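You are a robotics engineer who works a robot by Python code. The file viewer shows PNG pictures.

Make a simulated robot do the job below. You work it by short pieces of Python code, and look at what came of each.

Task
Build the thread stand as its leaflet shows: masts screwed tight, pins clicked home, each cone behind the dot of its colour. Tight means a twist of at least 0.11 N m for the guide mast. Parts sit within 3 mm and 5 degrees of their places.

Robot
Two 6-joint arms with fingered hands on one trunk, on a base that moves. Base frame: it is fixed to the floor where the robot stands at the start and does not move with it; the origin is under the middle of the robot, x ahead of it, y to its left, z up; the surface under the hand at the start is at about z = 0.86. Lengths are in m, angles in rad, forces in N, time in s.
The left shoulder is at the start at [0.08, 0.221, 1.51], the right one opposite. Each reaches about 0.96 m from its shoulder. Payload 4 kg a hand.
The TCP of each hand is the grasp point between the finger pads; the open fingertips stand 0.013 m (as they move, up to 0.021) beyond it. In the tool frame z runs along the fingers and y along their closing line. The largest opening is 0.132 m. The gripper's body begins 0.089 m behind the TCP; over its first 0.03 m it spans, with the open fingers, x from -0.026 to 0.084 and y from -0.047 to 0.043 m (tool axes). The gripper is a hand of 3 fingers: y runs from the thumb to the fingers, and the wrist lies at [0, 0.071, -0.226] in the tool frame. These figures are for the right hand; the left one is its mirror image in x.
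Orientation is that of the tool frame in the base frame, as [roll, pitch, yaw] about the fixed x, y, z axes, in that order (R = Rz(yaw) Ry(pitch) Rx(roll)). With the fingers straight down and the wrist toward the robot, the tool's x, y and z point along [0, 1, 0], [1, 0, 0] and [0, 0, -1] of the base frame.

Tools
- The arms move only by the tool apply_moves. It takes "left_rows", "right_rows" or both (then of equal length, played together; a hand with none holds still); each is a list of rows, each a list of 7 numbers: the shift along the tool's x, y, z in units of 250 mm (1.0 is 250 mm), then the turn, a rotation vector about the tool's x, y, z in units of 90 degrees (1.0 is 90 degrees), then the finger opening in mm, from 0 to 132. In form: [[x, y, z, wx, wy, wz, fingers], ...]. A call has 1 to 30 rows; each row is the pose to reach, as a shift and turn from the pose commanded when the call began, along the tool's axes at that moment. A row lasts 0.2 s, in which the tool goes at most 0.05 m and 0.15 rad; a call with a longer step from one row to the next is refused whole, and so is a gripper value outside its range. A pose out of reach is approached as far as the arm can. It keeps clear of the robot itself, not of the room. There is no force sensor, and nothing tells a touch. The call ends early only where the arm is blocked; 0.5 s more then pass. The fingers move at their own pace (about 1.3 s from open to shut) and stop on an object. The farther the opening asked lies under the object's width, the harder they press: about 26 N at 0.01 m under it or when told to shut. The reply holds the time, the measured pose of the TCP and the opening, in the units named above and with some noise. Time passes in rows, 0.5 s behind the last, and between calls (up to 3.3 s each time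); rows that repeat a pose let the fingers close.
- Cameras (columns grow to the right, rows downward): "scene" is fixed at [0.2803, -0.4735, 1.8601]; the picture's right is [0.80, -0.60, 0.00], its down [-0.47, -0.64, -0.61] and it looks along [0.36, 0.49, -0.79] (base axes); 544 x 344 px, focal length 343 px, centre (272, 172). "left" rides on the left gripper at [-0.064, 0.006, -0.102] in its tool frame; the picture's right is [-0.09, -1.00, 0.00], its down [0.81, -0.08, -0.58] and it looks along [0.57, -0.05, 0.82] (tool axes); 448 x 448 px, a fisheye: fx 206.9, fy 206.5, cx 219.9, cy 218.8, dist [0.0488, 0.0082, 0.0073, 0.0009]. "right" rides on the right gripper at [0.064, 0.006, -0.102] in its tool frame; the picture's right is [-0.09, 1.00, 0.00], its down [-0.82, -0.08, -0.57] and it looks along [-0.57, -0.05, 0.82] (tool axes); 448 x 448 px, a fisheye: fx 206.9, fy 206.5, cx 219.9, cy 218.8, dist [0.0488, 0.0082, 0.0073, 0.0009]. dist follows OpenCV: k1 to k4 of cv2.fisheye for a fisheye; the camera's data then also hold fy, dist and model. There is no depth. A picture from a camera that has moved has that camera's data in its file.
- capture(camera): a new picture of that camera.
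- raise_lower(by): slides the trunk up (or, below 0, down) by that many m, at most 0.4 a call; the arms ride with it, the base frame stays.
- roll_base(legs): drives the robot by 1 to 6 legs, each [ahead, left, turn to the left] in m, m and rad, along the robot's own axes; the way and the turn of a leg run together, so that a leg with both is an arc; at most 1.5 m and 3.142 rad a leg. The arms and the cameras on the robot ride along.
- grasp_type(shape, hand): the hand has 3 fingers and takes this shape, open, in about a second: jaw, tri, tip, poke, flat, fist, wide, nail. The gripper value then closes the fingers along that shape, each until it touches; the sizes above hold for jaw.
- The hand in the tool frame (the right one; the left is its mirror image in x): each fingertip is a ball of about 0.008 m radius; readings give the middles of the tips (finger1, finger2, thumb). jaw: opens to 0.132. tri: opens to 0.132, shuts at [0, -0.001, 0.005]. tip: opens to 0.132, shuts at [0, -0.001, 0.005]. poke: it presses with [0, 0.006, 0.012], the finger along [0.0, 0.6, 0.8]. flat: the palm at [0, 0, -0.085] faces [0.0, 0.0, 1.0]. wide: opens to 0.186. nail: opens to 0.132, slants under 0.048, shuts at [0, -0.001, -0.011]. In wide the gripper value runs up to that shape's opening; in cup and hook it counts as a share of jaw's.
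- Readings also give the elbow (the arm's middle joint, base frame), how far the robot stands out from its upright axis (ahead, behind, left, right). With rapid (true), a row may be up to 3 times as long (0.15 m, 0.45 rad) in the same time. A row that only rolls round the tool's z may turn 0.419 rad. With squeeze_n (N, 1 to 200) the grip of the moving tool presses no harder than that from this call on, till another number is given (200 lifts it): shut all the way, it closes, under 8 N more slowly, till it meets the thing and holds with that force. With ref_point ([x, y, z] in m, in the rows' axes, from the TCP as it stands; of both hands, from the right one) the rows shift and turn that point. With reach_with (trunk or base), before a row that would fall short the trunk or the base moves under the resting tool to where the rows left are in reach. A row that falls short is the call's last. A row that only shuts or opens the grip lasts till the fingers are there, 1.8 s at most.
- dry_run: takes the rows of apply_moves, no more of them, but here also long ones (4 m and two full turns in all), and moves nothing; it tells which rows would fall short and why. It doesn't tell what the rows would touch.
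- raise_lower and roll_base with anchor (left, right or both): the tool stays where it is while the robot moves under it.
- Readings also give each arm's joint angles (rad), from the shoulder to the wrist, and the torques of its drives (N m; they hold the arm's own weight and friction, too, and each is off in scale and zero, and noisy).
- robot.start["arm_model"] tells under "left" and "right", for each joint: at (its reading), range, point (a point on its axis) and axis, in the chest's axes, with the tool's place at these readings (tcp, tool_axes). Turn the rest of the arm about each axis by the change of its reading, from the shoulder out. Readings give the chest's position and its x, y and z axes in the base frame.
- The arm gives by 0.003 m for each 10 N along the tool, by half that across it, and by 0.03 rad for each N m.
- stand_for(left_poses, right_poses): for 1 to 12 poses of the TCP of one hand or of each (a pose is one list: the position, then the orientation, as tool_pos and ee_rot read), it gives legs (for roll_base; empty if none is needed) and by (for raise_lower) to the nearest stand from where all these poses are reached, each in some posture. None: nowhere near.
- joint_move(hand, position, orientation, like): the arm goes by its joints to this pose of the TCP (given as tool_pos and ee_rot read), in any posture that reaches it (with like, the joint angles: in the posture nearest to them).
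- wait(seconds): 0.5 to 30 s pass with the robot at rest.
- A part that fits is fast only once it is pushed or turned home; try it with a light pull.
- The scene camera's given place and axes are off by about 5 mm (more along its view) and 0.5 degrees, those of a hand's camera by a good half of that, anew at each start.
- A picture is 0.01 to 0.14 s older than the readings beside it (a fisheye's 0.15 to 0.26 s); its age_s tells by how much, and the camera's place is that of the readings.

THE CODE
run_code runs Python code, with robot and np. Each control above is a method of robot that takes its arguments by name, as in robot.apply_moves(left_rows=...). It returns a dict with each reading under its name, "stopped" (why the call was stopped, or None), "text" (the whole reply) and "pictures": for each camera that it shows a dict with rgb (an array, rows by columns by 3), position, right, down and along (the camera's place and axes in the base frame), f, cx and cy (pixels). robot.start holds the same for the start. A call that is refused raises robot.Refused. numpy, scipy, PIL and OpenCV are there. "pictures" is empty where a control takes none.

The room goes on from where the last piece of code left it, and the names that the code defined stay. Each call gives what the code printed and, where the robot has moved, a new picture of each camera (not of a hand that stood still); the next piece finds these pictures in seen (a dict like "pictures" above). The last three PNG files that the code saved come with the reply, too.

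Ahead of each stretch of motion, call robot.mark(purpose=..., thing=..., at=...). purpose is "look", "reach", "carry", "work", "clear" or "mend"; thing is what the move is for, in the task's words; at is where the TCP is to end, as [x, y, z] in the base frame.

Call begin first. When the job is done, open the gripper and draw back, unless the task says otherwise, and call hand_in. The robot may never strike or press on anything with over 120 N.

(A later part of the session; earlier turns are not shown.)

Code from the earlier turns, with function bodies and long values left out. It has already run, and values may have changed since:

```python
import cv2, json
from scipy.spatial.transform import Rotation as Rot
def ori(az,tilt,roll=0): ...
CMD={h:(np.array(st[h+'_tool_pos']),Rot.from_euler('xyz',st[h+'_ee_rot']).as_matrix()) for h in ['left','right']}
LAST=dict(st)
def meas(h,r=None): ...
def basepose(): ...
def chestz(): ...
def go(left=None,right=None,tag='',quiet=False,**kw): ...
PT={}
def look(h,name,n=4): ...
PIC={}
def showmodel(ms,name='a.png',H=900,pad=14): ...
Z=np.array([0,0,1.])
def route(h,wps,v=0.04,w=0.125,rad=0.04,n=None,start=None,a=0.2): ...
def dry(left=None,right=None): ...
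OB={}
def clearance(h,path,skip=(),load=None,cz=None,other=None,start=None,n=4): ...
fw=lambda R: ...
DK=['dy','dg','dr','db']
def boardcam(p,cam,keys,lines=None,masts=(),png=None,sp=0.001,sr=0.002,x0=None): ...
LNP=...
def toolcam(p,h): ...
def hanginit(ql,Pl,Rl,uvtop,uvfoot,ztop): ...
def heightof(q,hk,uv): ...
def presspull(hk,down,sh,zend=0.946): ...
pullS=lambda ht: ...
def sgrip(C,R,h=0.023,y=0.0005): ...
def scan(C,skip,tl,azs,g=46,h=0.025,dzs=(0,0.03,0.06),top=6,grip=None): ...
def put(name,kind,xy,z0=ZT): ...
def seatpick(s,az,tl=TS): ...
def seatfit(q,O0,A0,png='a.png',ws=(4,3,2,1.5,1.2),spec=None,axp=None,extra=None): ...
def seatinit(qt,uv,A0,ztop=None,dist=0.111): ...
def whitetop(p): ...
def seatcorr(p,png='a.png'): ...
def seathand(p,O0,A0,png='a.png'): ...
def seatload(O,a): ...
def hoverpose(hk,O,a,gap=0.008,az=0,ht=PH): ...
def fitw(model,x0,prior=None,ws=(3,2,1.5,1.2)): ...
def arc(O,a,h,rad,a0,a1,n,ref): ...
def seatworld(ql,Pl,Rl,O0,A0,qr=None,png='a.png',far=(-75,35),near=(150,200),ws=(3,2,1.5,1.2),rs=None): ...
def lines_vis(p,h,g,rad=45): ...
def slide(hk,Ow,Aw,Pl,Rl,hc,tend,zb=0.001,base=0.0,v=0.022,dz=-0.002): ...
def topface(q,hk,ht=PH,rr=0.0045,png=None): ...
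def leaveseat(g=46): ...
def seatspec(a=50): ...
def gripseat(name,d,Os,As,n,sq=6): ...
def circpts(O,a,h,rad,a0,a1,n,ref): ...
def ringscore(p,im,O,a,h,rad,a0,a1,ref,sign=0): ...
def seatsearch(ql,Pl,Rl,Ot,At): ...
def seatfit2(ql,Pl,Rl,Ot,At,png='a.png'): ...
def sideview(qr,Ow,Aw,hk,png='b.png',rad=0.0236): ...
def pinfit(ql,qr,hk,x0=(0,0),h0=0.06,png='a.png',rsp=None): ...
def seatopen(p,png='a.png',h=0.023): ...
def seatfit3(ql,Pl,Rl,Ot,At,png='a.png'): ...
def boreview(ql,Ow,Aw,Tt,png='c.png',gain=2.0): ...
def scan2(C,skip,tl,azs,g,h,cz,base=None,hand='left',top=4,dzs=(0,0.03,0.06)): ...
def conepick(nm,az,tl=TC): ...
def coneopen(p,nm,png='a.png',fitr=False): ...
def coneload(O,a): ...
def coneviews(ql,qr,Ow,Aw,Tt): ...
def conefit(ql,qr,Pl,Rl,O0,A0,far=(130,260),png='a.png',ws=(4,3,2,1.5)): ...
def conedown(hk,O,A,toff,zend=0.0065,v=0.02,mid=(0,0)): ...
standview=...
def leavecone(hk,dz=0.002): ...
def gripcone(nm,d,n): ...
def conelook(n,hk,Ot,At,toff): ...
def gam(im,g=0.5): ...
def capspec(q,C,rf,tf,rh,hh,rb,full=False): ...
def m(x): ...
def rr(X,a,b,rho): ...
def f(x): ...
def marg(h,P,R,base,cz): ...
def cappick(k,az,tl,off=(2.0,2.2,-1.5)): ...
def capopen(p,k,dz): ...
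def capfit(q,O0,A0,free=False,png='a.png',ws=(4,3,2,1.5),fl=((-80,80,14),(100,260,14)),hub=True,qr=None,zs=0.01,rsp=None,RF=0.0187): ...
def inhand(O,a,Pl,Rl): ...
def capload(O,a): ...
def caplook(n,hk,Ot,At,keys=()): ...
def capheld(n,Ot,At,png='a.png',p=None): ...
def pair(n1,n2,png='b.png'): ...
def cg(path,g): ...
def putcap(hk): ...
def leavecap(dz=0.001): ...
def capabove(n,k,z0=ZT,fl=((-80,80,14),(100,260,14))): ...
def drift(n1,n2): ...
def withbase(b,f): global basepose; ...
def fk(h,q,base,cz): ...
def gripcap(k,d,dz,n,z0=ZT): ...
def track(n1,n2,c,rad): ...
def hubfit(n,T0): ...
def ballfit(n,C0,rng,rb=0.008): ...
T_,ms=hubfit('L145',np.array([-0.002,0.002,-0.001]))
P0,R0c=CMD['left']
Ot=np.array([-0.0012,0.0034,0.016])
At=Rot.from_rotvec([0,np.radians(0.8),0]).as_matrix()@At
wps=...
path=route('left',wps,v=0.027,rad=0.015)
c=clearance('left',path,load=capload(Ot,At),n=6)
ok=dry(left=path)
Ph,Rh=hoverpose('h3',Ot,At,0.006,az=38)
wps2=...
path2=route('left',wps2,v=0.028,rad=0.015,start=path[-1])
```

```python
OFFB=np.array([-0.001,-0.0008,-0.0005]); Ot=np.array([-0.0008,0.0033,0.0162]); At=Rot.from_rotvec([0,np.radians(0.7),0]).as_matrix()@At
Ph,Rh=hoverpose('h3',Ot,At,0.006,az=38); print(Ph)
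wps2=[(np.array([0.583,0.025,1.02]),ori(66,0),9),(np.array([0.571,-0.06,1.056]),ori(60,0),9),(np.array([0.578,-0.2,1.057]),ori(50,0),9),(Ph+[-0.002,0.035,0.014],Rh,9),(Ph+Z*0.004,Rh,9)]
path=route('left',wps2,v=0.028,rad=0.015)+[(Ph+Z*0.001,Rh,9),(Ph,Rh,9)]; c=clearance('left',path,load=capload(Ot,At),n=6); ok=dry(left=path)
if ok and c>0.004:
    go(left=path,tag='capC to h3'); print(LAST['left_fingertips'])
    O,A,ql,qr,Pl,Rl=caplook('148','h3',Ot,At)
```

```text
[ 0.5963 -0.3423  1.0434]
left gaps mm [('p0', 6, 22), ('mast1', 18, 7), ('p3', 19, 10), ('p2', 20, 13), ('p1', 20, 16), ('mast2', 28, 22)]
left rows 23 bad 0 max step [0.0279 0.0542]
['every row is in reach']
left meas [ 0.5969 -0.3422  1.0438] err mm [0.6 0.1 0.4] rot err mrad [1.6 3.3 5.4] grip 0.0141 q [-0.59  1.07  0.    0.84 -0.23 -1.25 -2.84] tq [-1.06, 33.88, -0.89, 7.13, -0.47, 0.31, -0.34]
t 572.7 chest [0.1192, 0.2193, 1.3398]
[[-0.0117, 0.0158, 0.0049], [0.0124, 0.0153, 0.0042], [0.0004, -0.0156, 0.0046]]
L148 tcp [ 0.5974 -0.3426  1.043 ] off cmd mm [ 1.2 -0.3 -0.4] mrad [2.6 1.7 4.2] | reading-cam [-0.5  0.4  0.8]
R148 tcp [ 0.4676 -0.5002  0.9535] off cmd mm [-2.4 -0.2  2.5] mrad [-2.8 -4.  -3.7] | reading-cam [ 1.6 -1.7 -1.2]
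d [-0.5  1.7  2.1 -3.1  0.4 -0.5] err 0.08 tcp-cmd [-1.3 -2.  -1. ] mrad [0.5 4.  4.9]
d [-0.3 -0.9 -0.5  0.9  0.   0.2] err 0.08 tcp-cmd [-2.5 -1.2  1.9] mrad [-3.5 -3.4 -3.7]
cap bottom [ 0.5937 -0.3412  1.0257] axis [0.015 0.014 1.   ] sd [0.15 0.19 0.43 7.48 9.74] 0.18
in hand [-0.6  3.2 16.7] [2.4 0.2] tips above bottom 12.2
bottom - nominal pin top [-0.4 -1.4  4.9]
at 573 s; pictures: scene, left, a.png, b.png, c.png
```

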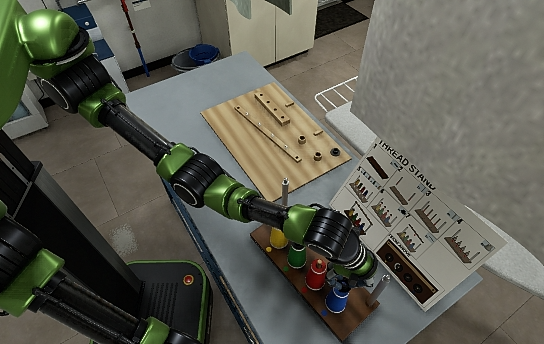

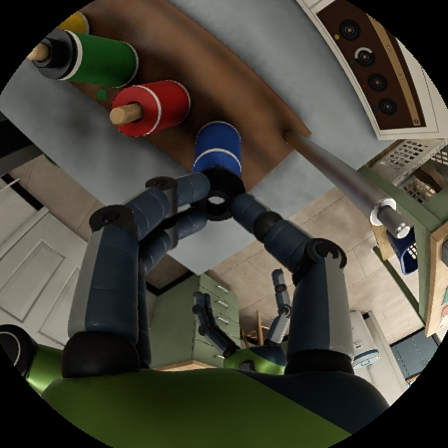

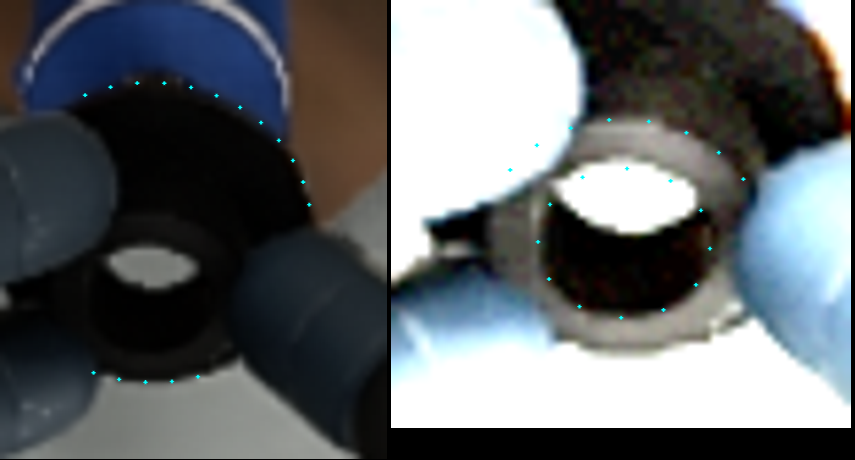

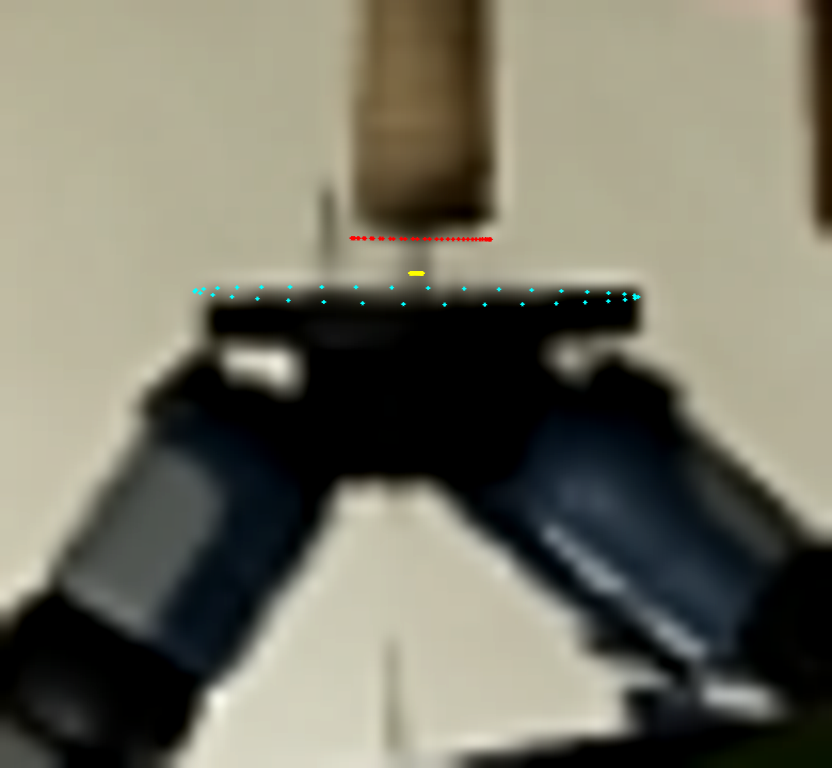

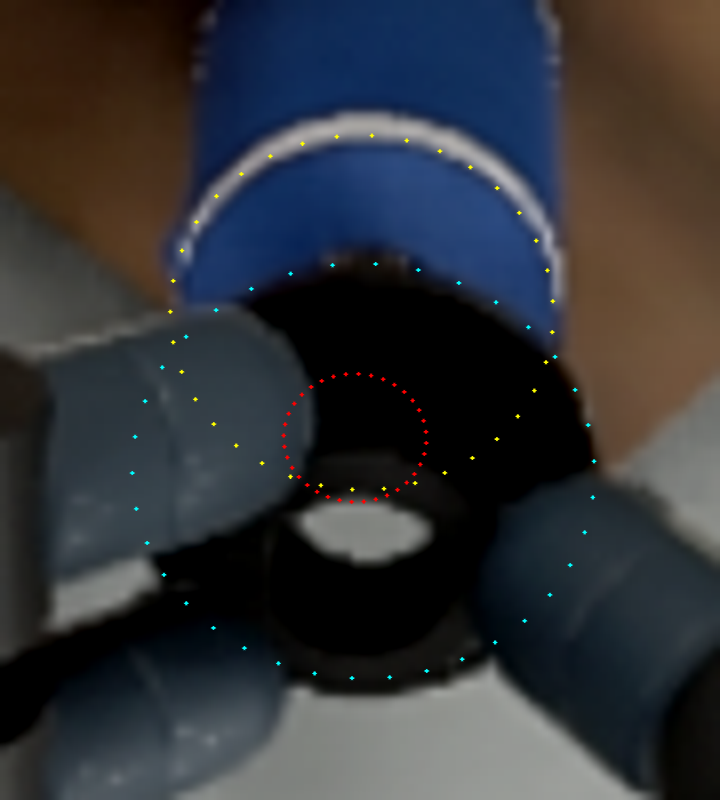

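```python
P0,R0c=CMD['left']; P1=P0+[0.0003,0.0004,0]
go(left=[(P1-Z*d,R0c,9) for d in (0.0015,0.004,0.007,0.009)],tag='capC on'); print(LAST['left_fingertips'])
O,A,ql,qr,Pl,Rl=caplook('149','h3',Ot,At)
```

```text
left meas [ 0.5965 -0.3414  1.0349] err mm [-0.1  0.5  0.5] rot err mrad [3.2 4.6 5.5] grip 0.0141 q [-0.58  1.06  0.    0.84 -0.23 -1.23 -2.83] tq [-0.54, 33.95, -0.77, 7.42, -0.46, 0.49, -0.31]
t 573.9 chest [0.1192, 0.2193, 1.3398]
[[-0.0117, 0.0158, 0.0049], [0.0124, 0.0153, 0.0042], [0.0004, -0.0156, 0.0046]]
L149 tcp [ 0.5973 -0.3422  1.0354] off cmd mm [ 0.7 -0.4  1. ] mrad [2.3 1.2 6.1] | reading-cam [-0.8  0.8 -0.5]
R149 tcp [ 0.4675 -0.5002  0.9535] off cmd mm [-2.5 -0.2  2.5] mrad [-2.7 -4.  -3.7] | reading-cam [ 1.6 -1.7 -1.2]
d [-0.7  1.6  1.5 -2.5 -0.7 -0. ] err 0.05 tcp-cmd [-1.6 -1.4  0.8] mrad [1.  3.4 5.7]
d [-0.5 -0.9 -0.7  1.1  0.1 -0. ] err 0.08 tcp-cmd [-2.5 -1.4  1.9] mrad [-3.7 -3.5 -3.5]
cap bottom [ 0.5937 -0.3402  1.0187] axis [ 0.02  -0.003  1.   ] sd [0.13 0.16 0.37 7.36 9.39] 0.22
in hand [-0.6  3.1 16.5] [ 2.  -0.7] tips above bottom 12.0
bottom - nominal pin top [-0.4 -0.5 -2.1]
at 574 s; pictures: scene, left, a.png, b.png, c.png
```

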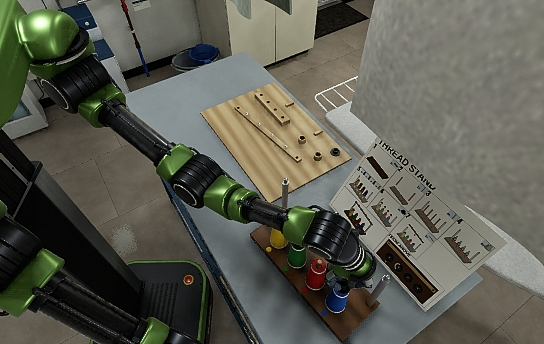

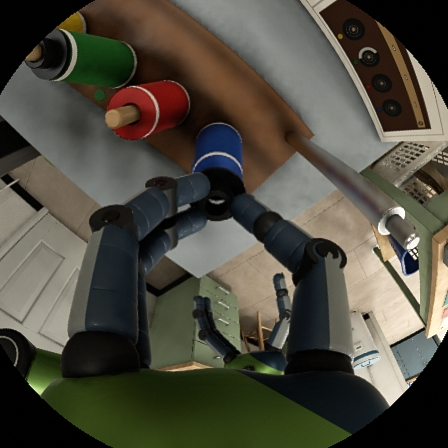

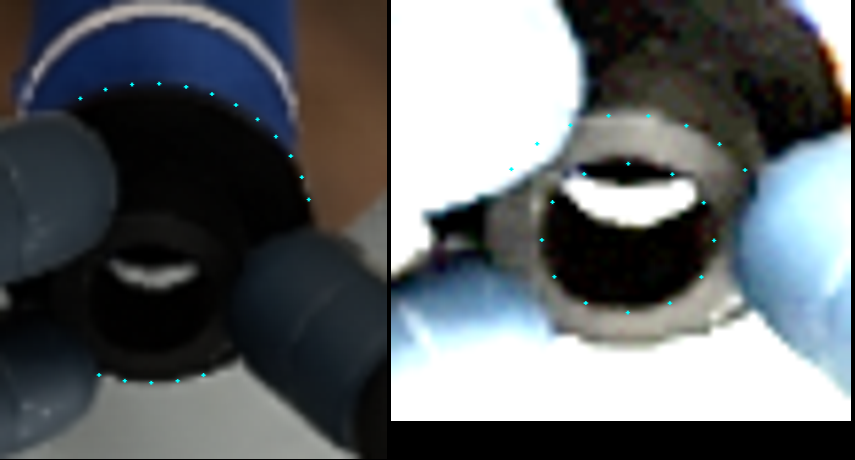

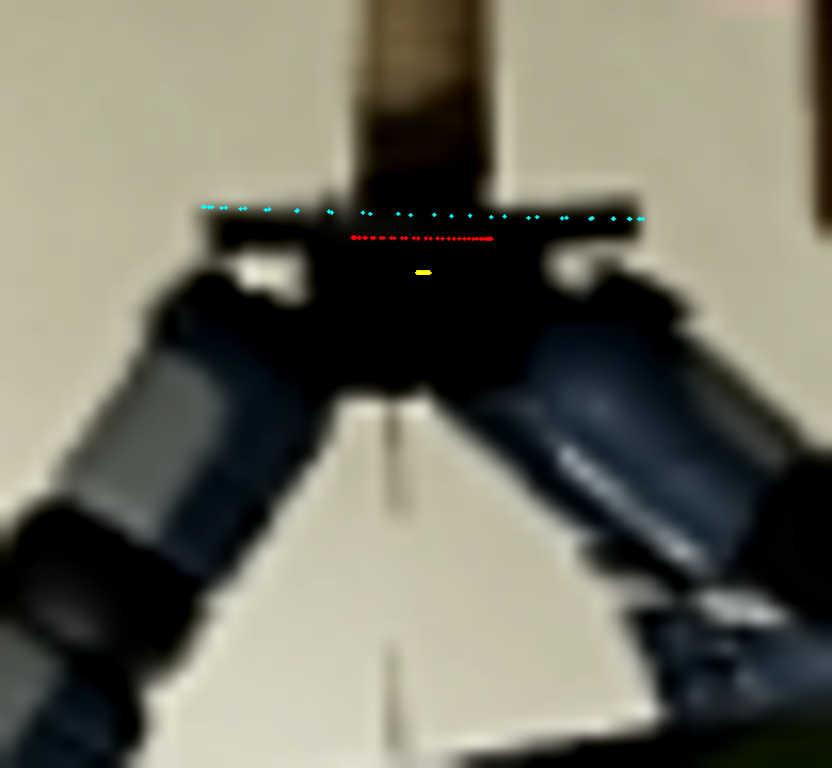

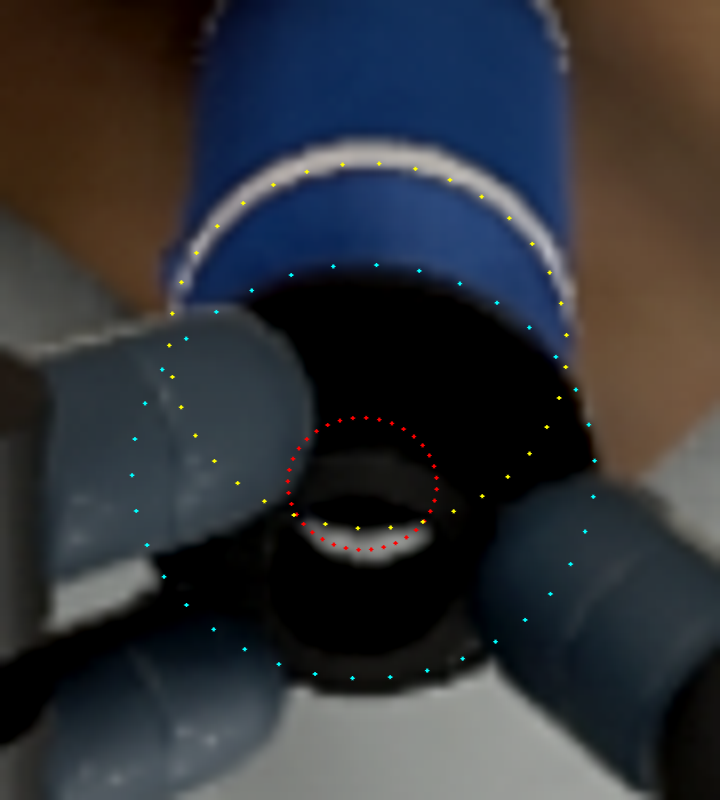

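```python
P0,R0c=CMD['left']; P1=P0+fw(ori(38,30))*0.0013; print((P1-P0)*1000)
go(left=[(P1-Z*d,R0c,9) for d in (0.0,0.002,0.0045,0.007)],tag='capC on 2'); print(LAST['left_fingertips'])
O,A,ql,qr,Pl,Rl=caplook('150','h3',Ot,At)
```

```text
[1.0244 0.8004 0.    ]
left meas [ 0.5974 -0.341   1.0288] err mm [-0.2  0.1  1.4] rot err mrad [1.6 3.3 5.4] grip 0.0141 q [-0.58  1.05  0.    0.83 -0.23 -1.22 -2.83] tq [-1.21, 33.48, -1.01, 7.06, -0.6, 0.49, -0.25]
t 575.0 chest [0.1193, 0.2193, 1.3398]
[[-0.0117, 0.0158, 0.0049], [0.0124, 0.0153, 0.0042], [0.0004, -0.0156, 0.0046]]
L150 tcp [ 0.5977 -0.3411  1.0266] off cmd mm [ 0.1 -0.  -0.8] mrad [2.5 3.9 3.2] | reading-cam [-0.3  0.1  2.2]
R150 tcp [ 0.4676 -0.5002  0.9535] off cmd mm [-2.4 -0.2  2.5] mrad [-2.6 -3.9 -3.7] | reading-cam [ 1.6 -1.7 -1.2]
d [ 0.2  1.9  0.1 -2.1  1.3 -1.3] err 0.06 tcp-cmd [-1.1 -1.6  0.3] mrad [0.9 5.2 5.1]
d [-0.4 -0.9 -0.7  1.1  0.2 -0.1] err 0.08 tcp-cmd [-2.6 -1.4  1.9] mrad [-3.7 -3.5 -3.5]
cap bottom [ 0.5953 -0.3396  1.0111] axis [0.022 0.006 1.   ] sd [0.14 0.17 0.38 6.93 8.95] 0.17
in hand [-0.6  3.1 16.6] [ 2.3 -0.3] tips above bottom 12.1
bottom - nominal pin top [ 1.1  0.1 -9.7]
at 575 s; pictures: scene, left, a.png, b.png, c.png
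```

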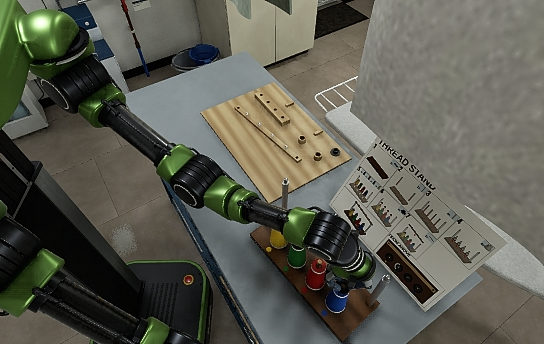

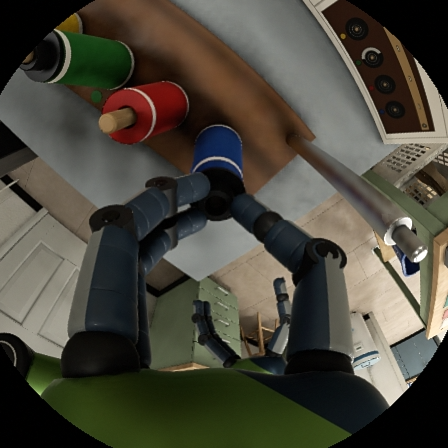

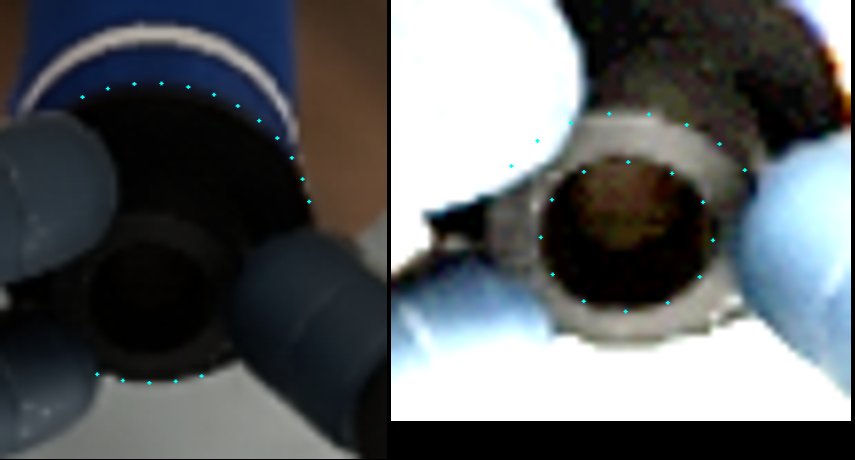

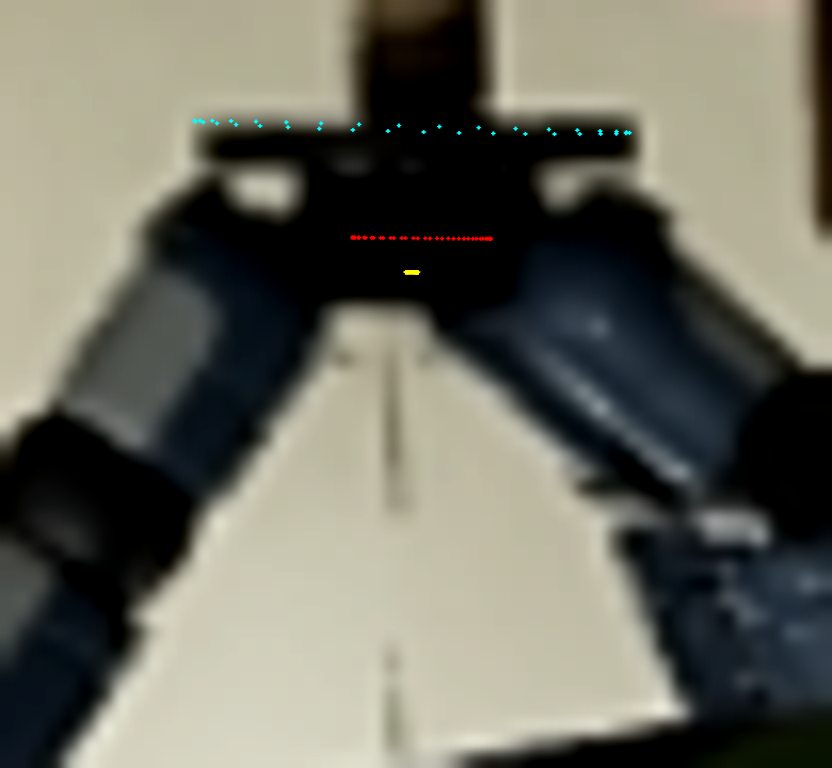

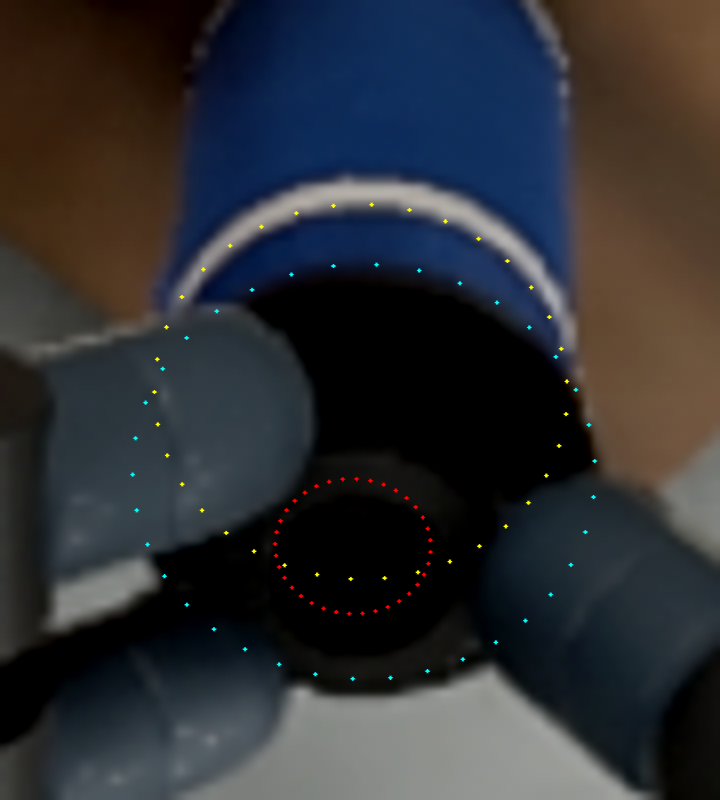

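```python
P0,R0c=CMD['left']; P1=P0+[-0.0006,-0.0002,0]
go(left=[(P1-Z*d,R0c,9) for d in (0.003,0.008,0.013,0.0165,0.0175)],tag='capC down'); print(LAST['left_fingertips'])
O,A,ql,qr,Pl,Rl=caplook('151','h3',Ot,At); standview(qr,png='a.png')
```

```text
left meas [ 0.597  -0.3419  1.0105] err mm [ 0.  -0.6  0.6] rot err mrad [1.6 3.3 5.4] grip 0.0142 q [-0.58  1.04  0.    0.8  -0.23 -1.18 -2.82] tq [-0.39, 32.0, -0.68, 6.51, -0.53, 0.36, -0.32]
t 576.4 chest [0.119, 0.2196, 1.3399]
[[-0.0117, 0.0158, 0.0049], [0.0124, 0.0153, 0.0042], [0.0004, -0.0156, 0.0046]]
L151 tcp [ 0.5984 -0.3415  1.0102] off cmd mm [ 1.5 -0.2  0.3] mrad [1.9 1.4 4.1] | reading-cam [-1.4 -0.4  0.3]
R151 tcp [ 0.4674 -0.5     0.9536] off cmd mm [-2.6  0.   2.6] mrad [-2.8 -4.  -3.7] | reading-cam [ 1.5 -1.7 -1.2]
d [-0.6  1.8  1.7 -2.7  0.3 -0.6] err 0.06 tcp-cmd [-0.9 -1.7  0. ] mrad [0.2 3.5 4.7]
d [-0.4 -1.  -0.7  0.9 -0.2 -0.2] err 0.08 tcp-cmd [-2.7 -1.2  2. ] mrad [-3.7 -3.9 -3.8]
cap bottom [ 0.5945 -0.34    0.9929] axis [0.013 0.017 1.   ] sd [0.16 0.2  0.52 7.59 8.58] 0.1
in hand [-0.2  3.2 17.1] [2.4 0.4] tips above bottom 12.5
bottom - nominal pin top [  0.3  -0.3 -27.9]
at 576 s; pictures: scene, left, b.png, c.png, a.png
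```

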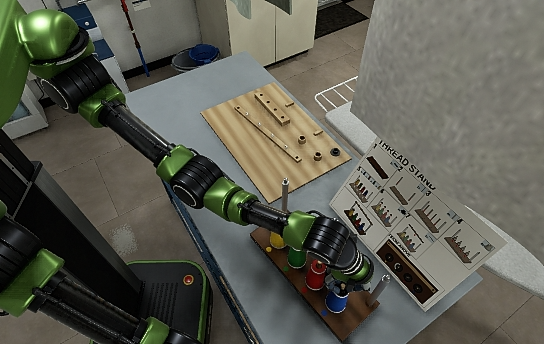

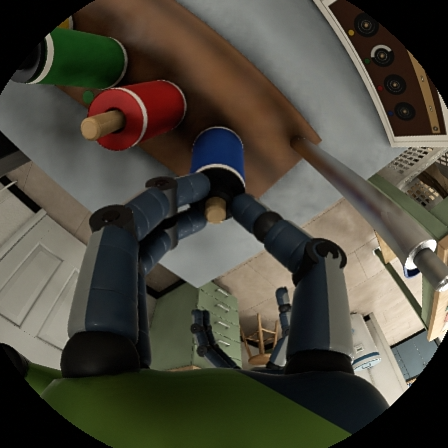

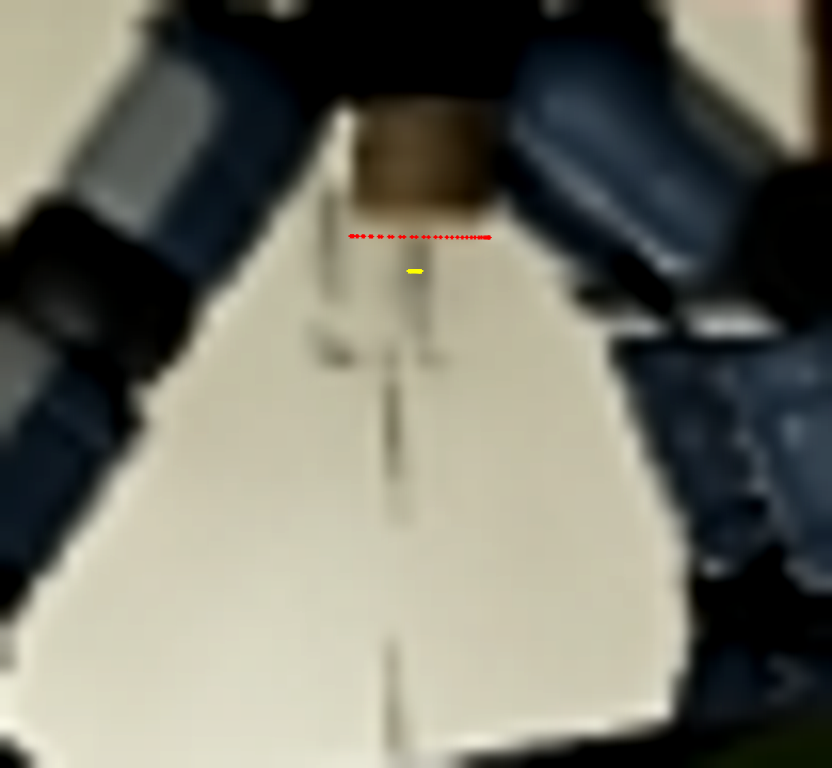

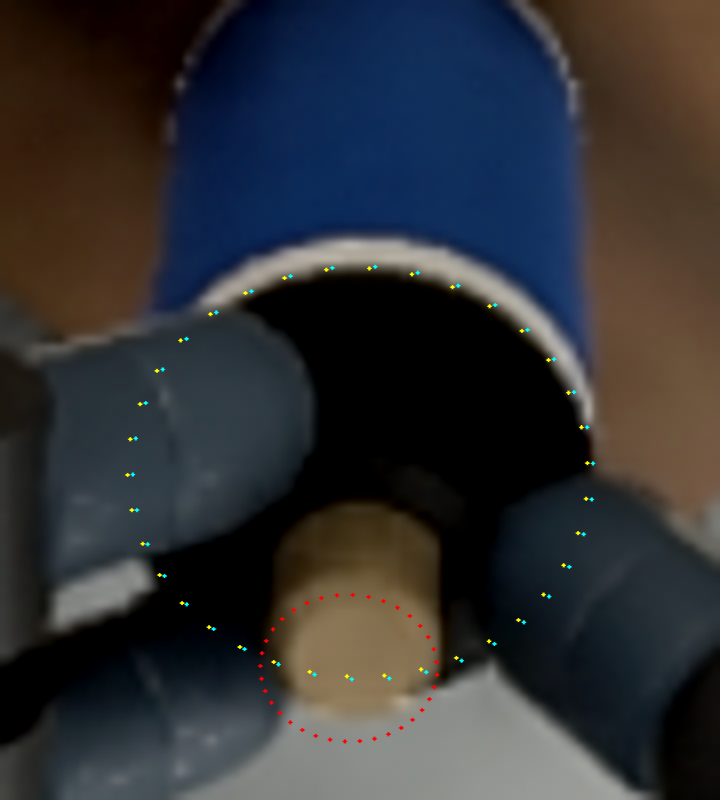

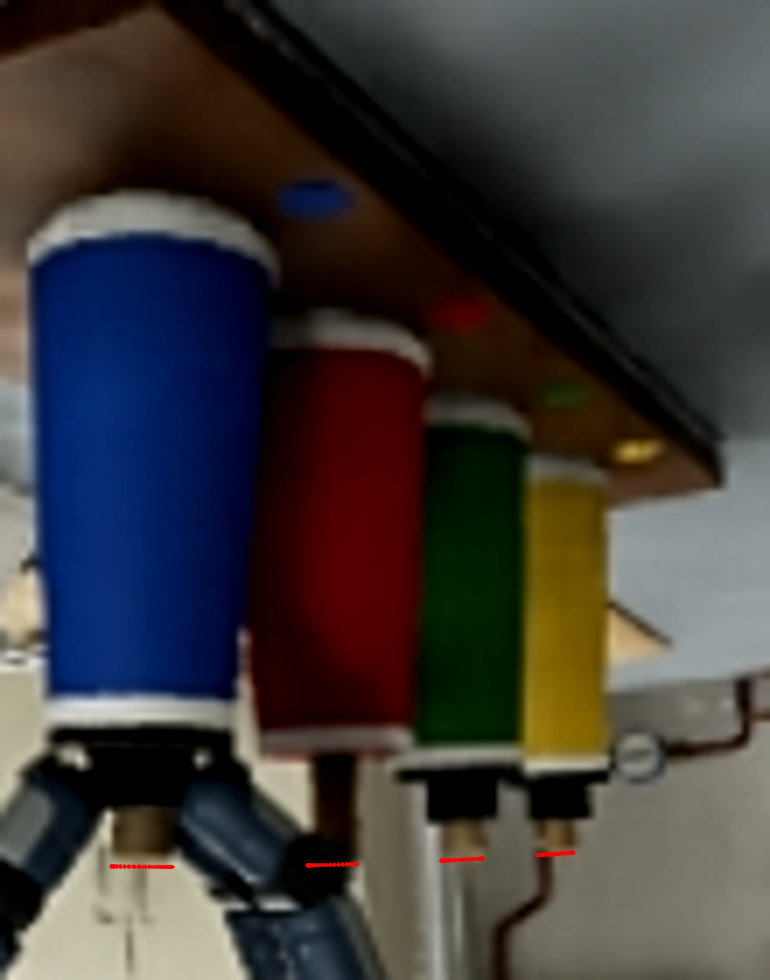

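```python
putcap('h3'); P0,R0c=CMD['left']; lv=[(P0,R0c,28)]; lv2=[(P0+Z*0.005,R0c,32),(P0+Z*0.02,R0c,32)]
PA,RA=cappick('D',80,0,off=(0.3,-0.8,-1.0)); PA=PA+RA@np.array([0,-0.002,0])
wps=[(P0+[-0.002,0.006,0.046],R0c,32),(np.array([0.578,-0.2,1.057]),ori(50,0),32),(np.array([0.568,-0.06,1.056]),ori(60,0),32),(np.array([0.575,0.03,1.03]),ori(66,0),32),(np.array([0.66,0.09,0.98]),ori(76,0),32),(np.array([0.93,0.085,0.95]),ori(80,0),32),(PA+Z*0.035,RA,32),(PA+Z*0.018,RA,32)]
r2=lv2+route('left',wps,start=lv2[-1],v=0.043,rad=0.02)+[(PA+Z*0.0125,RA,32),(PA+Z*0.011,RA,32)]
print(len(r2),[round(marg('left',p_,r_,basepose(),chestz())[0]) for p_,r_,g_ in r2]); c=clearance('left',r2,skip=('capon3',),n=7,start=lv[-1]); ok=len(r2)<=30 and dry(left=r2)
if c>0.003 and ok:
    robot.mark(purpose='clear',thing='cap on its pin',at=[float(v) for v in wps[0][0]]); go(left=lv,tag='capC set',quiet=True)
    robot.mark(purpose='reach',thing='fourth cap',at=[float(v) for v in PA]); go(left=r2,tag='to capD')
    d,zr,Oc=capabove('152','D'); T_,ms=hubfit('L152',PIC['L152']['tcp'][1].T@(Oc+Z*0.018-PIC['L152']['tcp'][0])); print('hub top',(T_*1000).round(1)); showmodel(ms,'c.png',H=400,pad=10)
    Rp=look('right','R152',4); qr,Pr,Rr=boardcam(Rp,'right',DK,LNP); standview(qr,cones=[])
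```

```text
28 [26, 28, 32, 31, 33, 36, 39, 41, 40, 34, 23, 19, 18, 28, 36, 35, 31, 28, 25, 24, 23, 23, 25, 28, 28, 21, 19, 19]
left gaps mm [('cone3', 7, 0), ('capD', 8, 27), ('p0', 9, 0), ('table', 16, 27), ('mast1', 19, 11), ('cup2', 21, 27), ('p3', 22, 10)]
left rows 28 bad 0 max step [0.0424 0.0641]
['every row is in reach']
left meas [0.9856 0.069  0.8983] err mm [0.6 1.4 0.6] rot err mrad [ 1.1  0.4 -1.7] grip 0.0326 q [ 0.21  0.89  0.    0.77 -0.19 -0.98 -2.84] tq [-1.5, 31.44, -0.92, 7.34, -0.59, 0.36, -0.26]
t 584.2 chest [0.1195, 0.2227, 1.3396]
L152 tcp [0.9858 0.0673 0.8975] off cmd mm [ 0.8 -0.4 -0.2] mrad [-1.7 -0.9 -1.1] | reading-cam [-0.2  1.7  0.8]
cap bottom [0.9856 0.0666 0.8703] axis [0. 0. 1.] sd [  0.07   0.16   0.31 200.   200.  ] 0.11
shift [  0.8  -0.8 -11.5] z by reading -12.5
hub top [-1.   0.4  8.8]
R152 tcp [ 0.4692 -0.5     0.9533] off cmd mm [-0.8 -0.   2.3] mrad [-3.1 -5.2 -2.5] | reading-cam [ 0.3 -0.7  0.8]
d [ 0.5 -0.9 -0.5  0.7  0.3  0.2] err 0.09 tcp-cmd [-1.7 -0.7  1.7] mrad [-3.6 -4.6 -2.3]
at 584 s; pictures: scene, left, a.png, c.png, b.png
```

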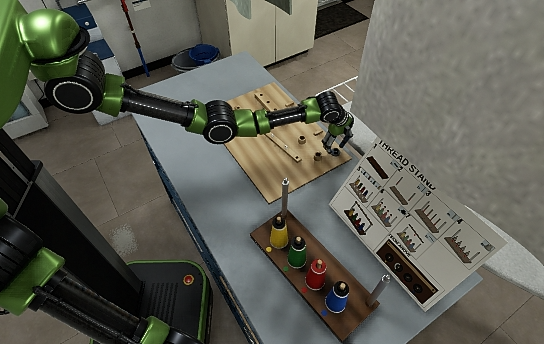

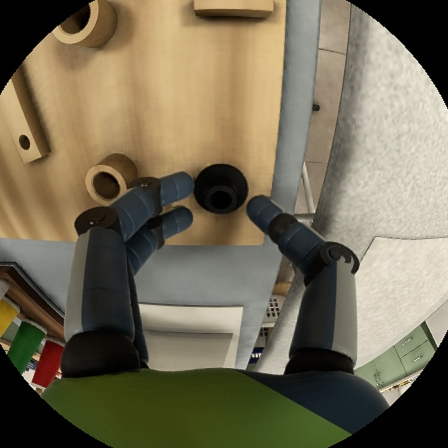

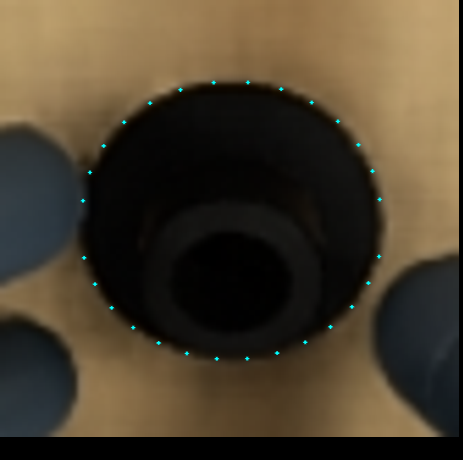

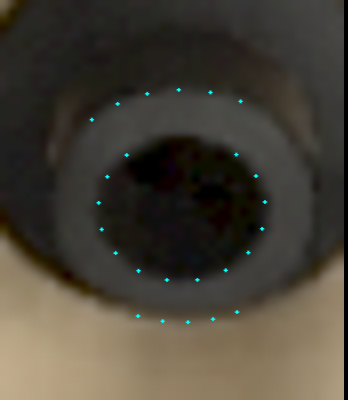

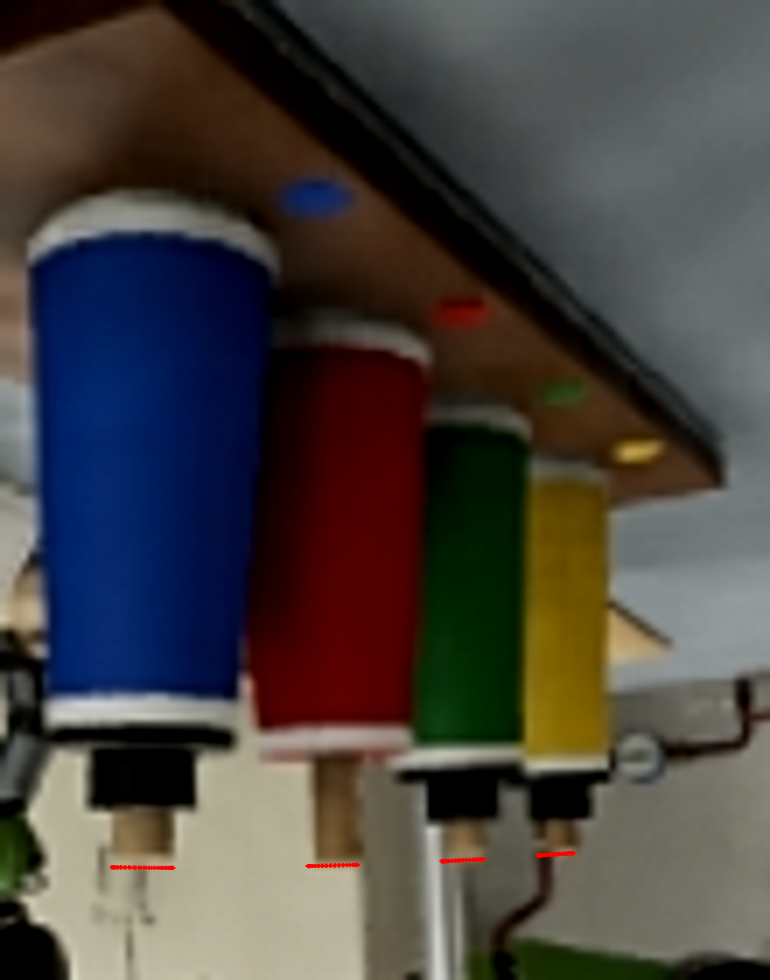

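```python
P0,R0c=CMD['left']; P1=P0+[0.0008,-0.0004,-0.0104]
go(left=[(P1+Z*0.006,R0c,31),(P1+Z*0.0015,R0c,30),(P1,R0c,30)],tag='down capD')
p=look('left','L153',8); T_,ms=hubfit('L153',np.array([-0.001,0.001,-0.001])); print('hub top',(T_*1000).round(1)); showmodel(ms,'c.png',H=400,pad=10); pair('L144','L153')
zr=meas('left')[0][2]
if -0.0024<T_[2]<-0.0003 and abs(zr-0.8877)<0.0008 and abs(T_[0]+0.0012)<0.002:
    go(left=[(P1,R0c,9),(P1,R0c,9)],tag='grip capD',squeeze_n=5); print(LAST['left_fingertips'])
    Ot,_=capheld('154',np.array([0,0.002,0.016]),np.array([0,0,-1.])); pair('L145','L154')
```

```text
left meas [0.987  0.0658 0.8879] err mm [ 1.2 -1.4  0.6] rot err mrad [ 1.4  2.4 -1.7] grip 0.0305 q [ 0.21  0.91  0.    0.7  -0.2  -0.94 -2.83] tq [-1.2, 31.83, -0.97, 6.95, -0.5, 0.32, -0.28]
t 585.2 chest [0.1195, 0.2227, 1.3396]
L153 tcp [0.9863 0.0647 0.8862] off cmd mm [ 0.5 -2.5 -1.1] mrad [ 1.   1.3 -1.4] | reading-cam [0.7 1.1 1.7]
hub top [13.3  0.  22.1]
at 585 s; pictures: scene, left, c.png, b.png
```

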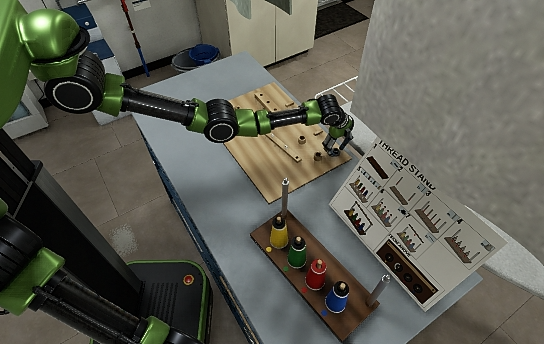

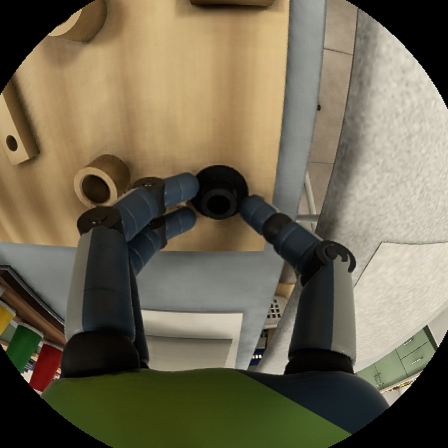

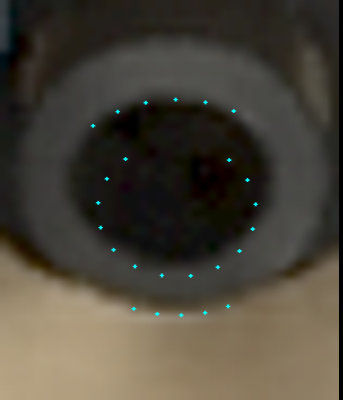

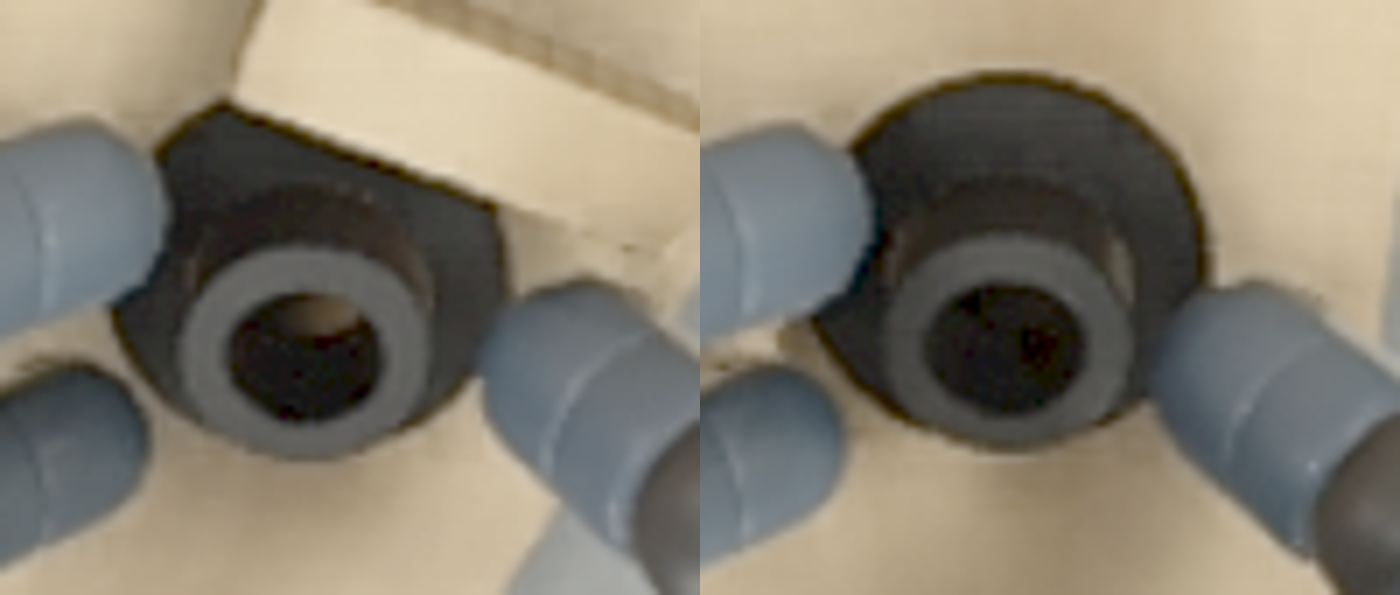

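```python
T_,ms=hubfit('L153',np.array([-0.0036,0.0015,-0.001])); print('hub top',(T_*1000).round(1))
P0,R0c=CMD['left']; P1=P0+R0c@np.array([-0.002,0,0])
go(left=[(P1,R0c,30),(P1,R0c,30)],tag='centre capD')
p=look('left','L154',8)
from scipy.ndimage import gaussian_filter
def hubsearch(n):
    p=PIC[n]; qt=toolcam(p,'left'); im=cv2.GaussianBlur(gam(qt['rgb']).astype(np.float32),(0,0),0.7); a=p['tcp'][1].T@Z
    best=max(((ringscore(qt,im,np.array([x,y,-0.001]),a,0,0.0065,0,340,np.array([1.,0,0]),1),x,y) for x in np.arange(-0.006,0.0041,0.0005) for y in np.arange(-0.003,0.0061,0.0005)))
    T_,ms=hubfit(n,np.array([best[1],best[2],-0.001])); showmodel(ms,'c.png',H=400,pad=10); print('hub top',(T_*1000).round(1)); return T_
T_=hubsearch('L154'); pair('L144','L154')
```

```text
hub top [-3.9  1.8 -1.7]
left meas [0.9873 0.0672 0.888 ] err mm [ 1.2 -2.   0.7] rot err mrad [ 1.4  2.4 -1.7] grip 0.0305 q [ 0.21  0.9   0.    0.72 -0.19 -0.94 -2.83] tq [-0.46, 31.82, -1.07, 7.27, -0.35, 0.36, -0.25]
t 585.8 chest [0.1195, 0.2228, 1.3396]
L154 tcp [0.9866 0.0674 0.8862] off cmd mm [ 0.4 -1.8 -1.1] mrad [ 0.6  1.5 -1.5] | reading-cam [ 0.7 -0.2  1.8]
hub top [-2.   1.5 -1.2]
at 586 s; pictures: scene, c.png, b.png
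```

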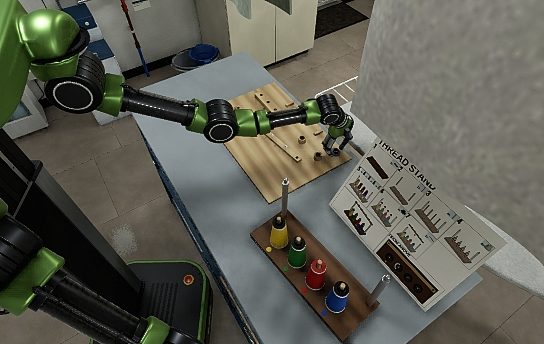

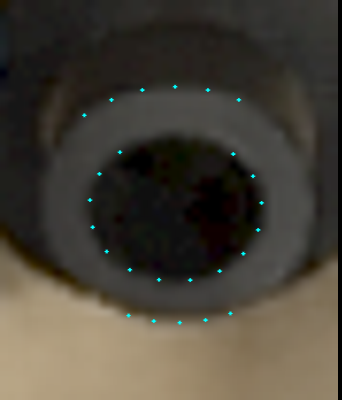

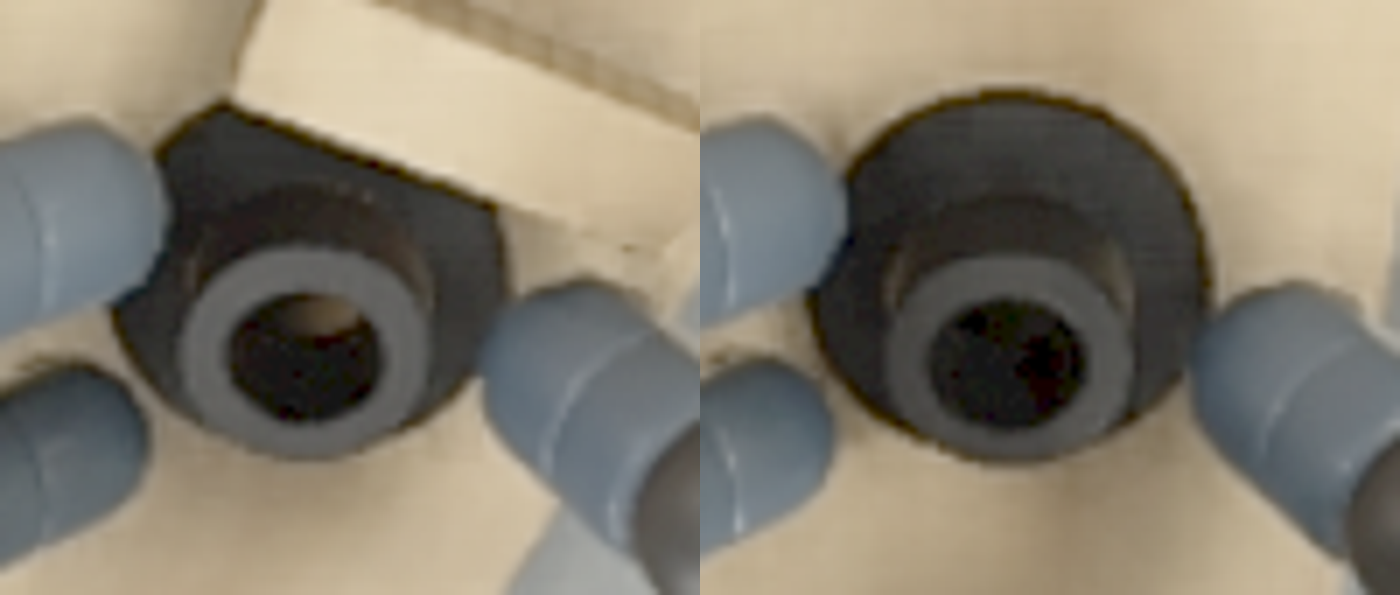

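```python
P0,R0c=CMD['left']
go(left=[(P0,R0c,9),(P0,R0c,9)],tag='grip capD',squeeze_n=5); ft=np.array(LAST['left_fingertips']); dist=(ft[0,1]+ft[1,1])/2-ft[2,1]; print(ft.tolist(),round(dist*1000,1))
p=look('left','L155',8); At=p['tcp'][1].T@Z
if dist<0.032:
    robot.mark(purpose='carry',thing='fourth cap',at=[float(PT['h2'][0]),float(PT['h2'][1]),1.01])
    go(left=[(P0+[0,0,0.003],R0c,9),(P0+[-0.0005,0,0.009],R0c,9),(P0+[-0.001,0,0.015],R0c,9),(P0+[-0.001,0,0.017],R0c,9)],tag='capD lift'); print(LAST['left_fingertips'])
    Ot,_=capheld('156',np.array([-0.001,0.003,0.016]),At); pair('L155','L156')
else: pair('L145','L155')
```

```text
left meas [0.9874 0.0673 0.8881] err mm [ 1.3 -1.9  0.8] rot err mrad [ 1.4  2.4 -1.7] grip 0.0139 q [ 0.21  0.9   0.    0.72 -0.19 -0.94 -2.83] tq [-1.01, 32.41, -0.97, 7.29, -0.51, 0.39, -0.27]
t 587.0 chest [0.1196, 0.2227, 1.3396]
[[-0.0115, 0.014, 0.0052], [0.0125, 0.0166, 0.0062], [0.0005, -0.0146, 0.0032]] 29.9
L155 tcp [0.9866 0.0675 0.8862] off cmd mm [ 0.4 -1.7 -1.1] mrad [ 0.6  1.5 -1.3] | reading-cam [ 0.8 -0.2  1.9]
left meas [0.9866 0.0682 0.904 ] err mm [ 1.5 -1.  -0.3] rot err mrad [ 1.1  0.4 -0.7] grip 0.0137 q [ 0.21  0.89  0.    0.78 -0.19 -1.   -2.85] tq [-1.13, 31.72, -0.82, 7.31, -0.45, 0.32, -0.3]
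t 588.2 chest [0.1195, 0.2228, 1.3396]
[[-0.0115, 0.014, 0.0052], [0.0125, 0.0166, 0.0062], [0.0005, -0.0146, 0.0032]]
L156 tcp [0.9847 0.0679 0.9028] off cmd mm [-0.4 -1.3 -1.5] mrad [ 0.8  0.6 -0.7] | reading-cam [1.9 0.3 1.2]
cap bottom [0.9812 0.0684 0.8883] axis [0.001 0.014 1.   ] sd [0.07 0.21 0.38 9.1  5.58] 0.15
in hand [ 0.1  3.5 14.5] [0.8 0.1] tips above bottom 9.9
at 588 s; pictures: scene, left, a.png, b.png
```

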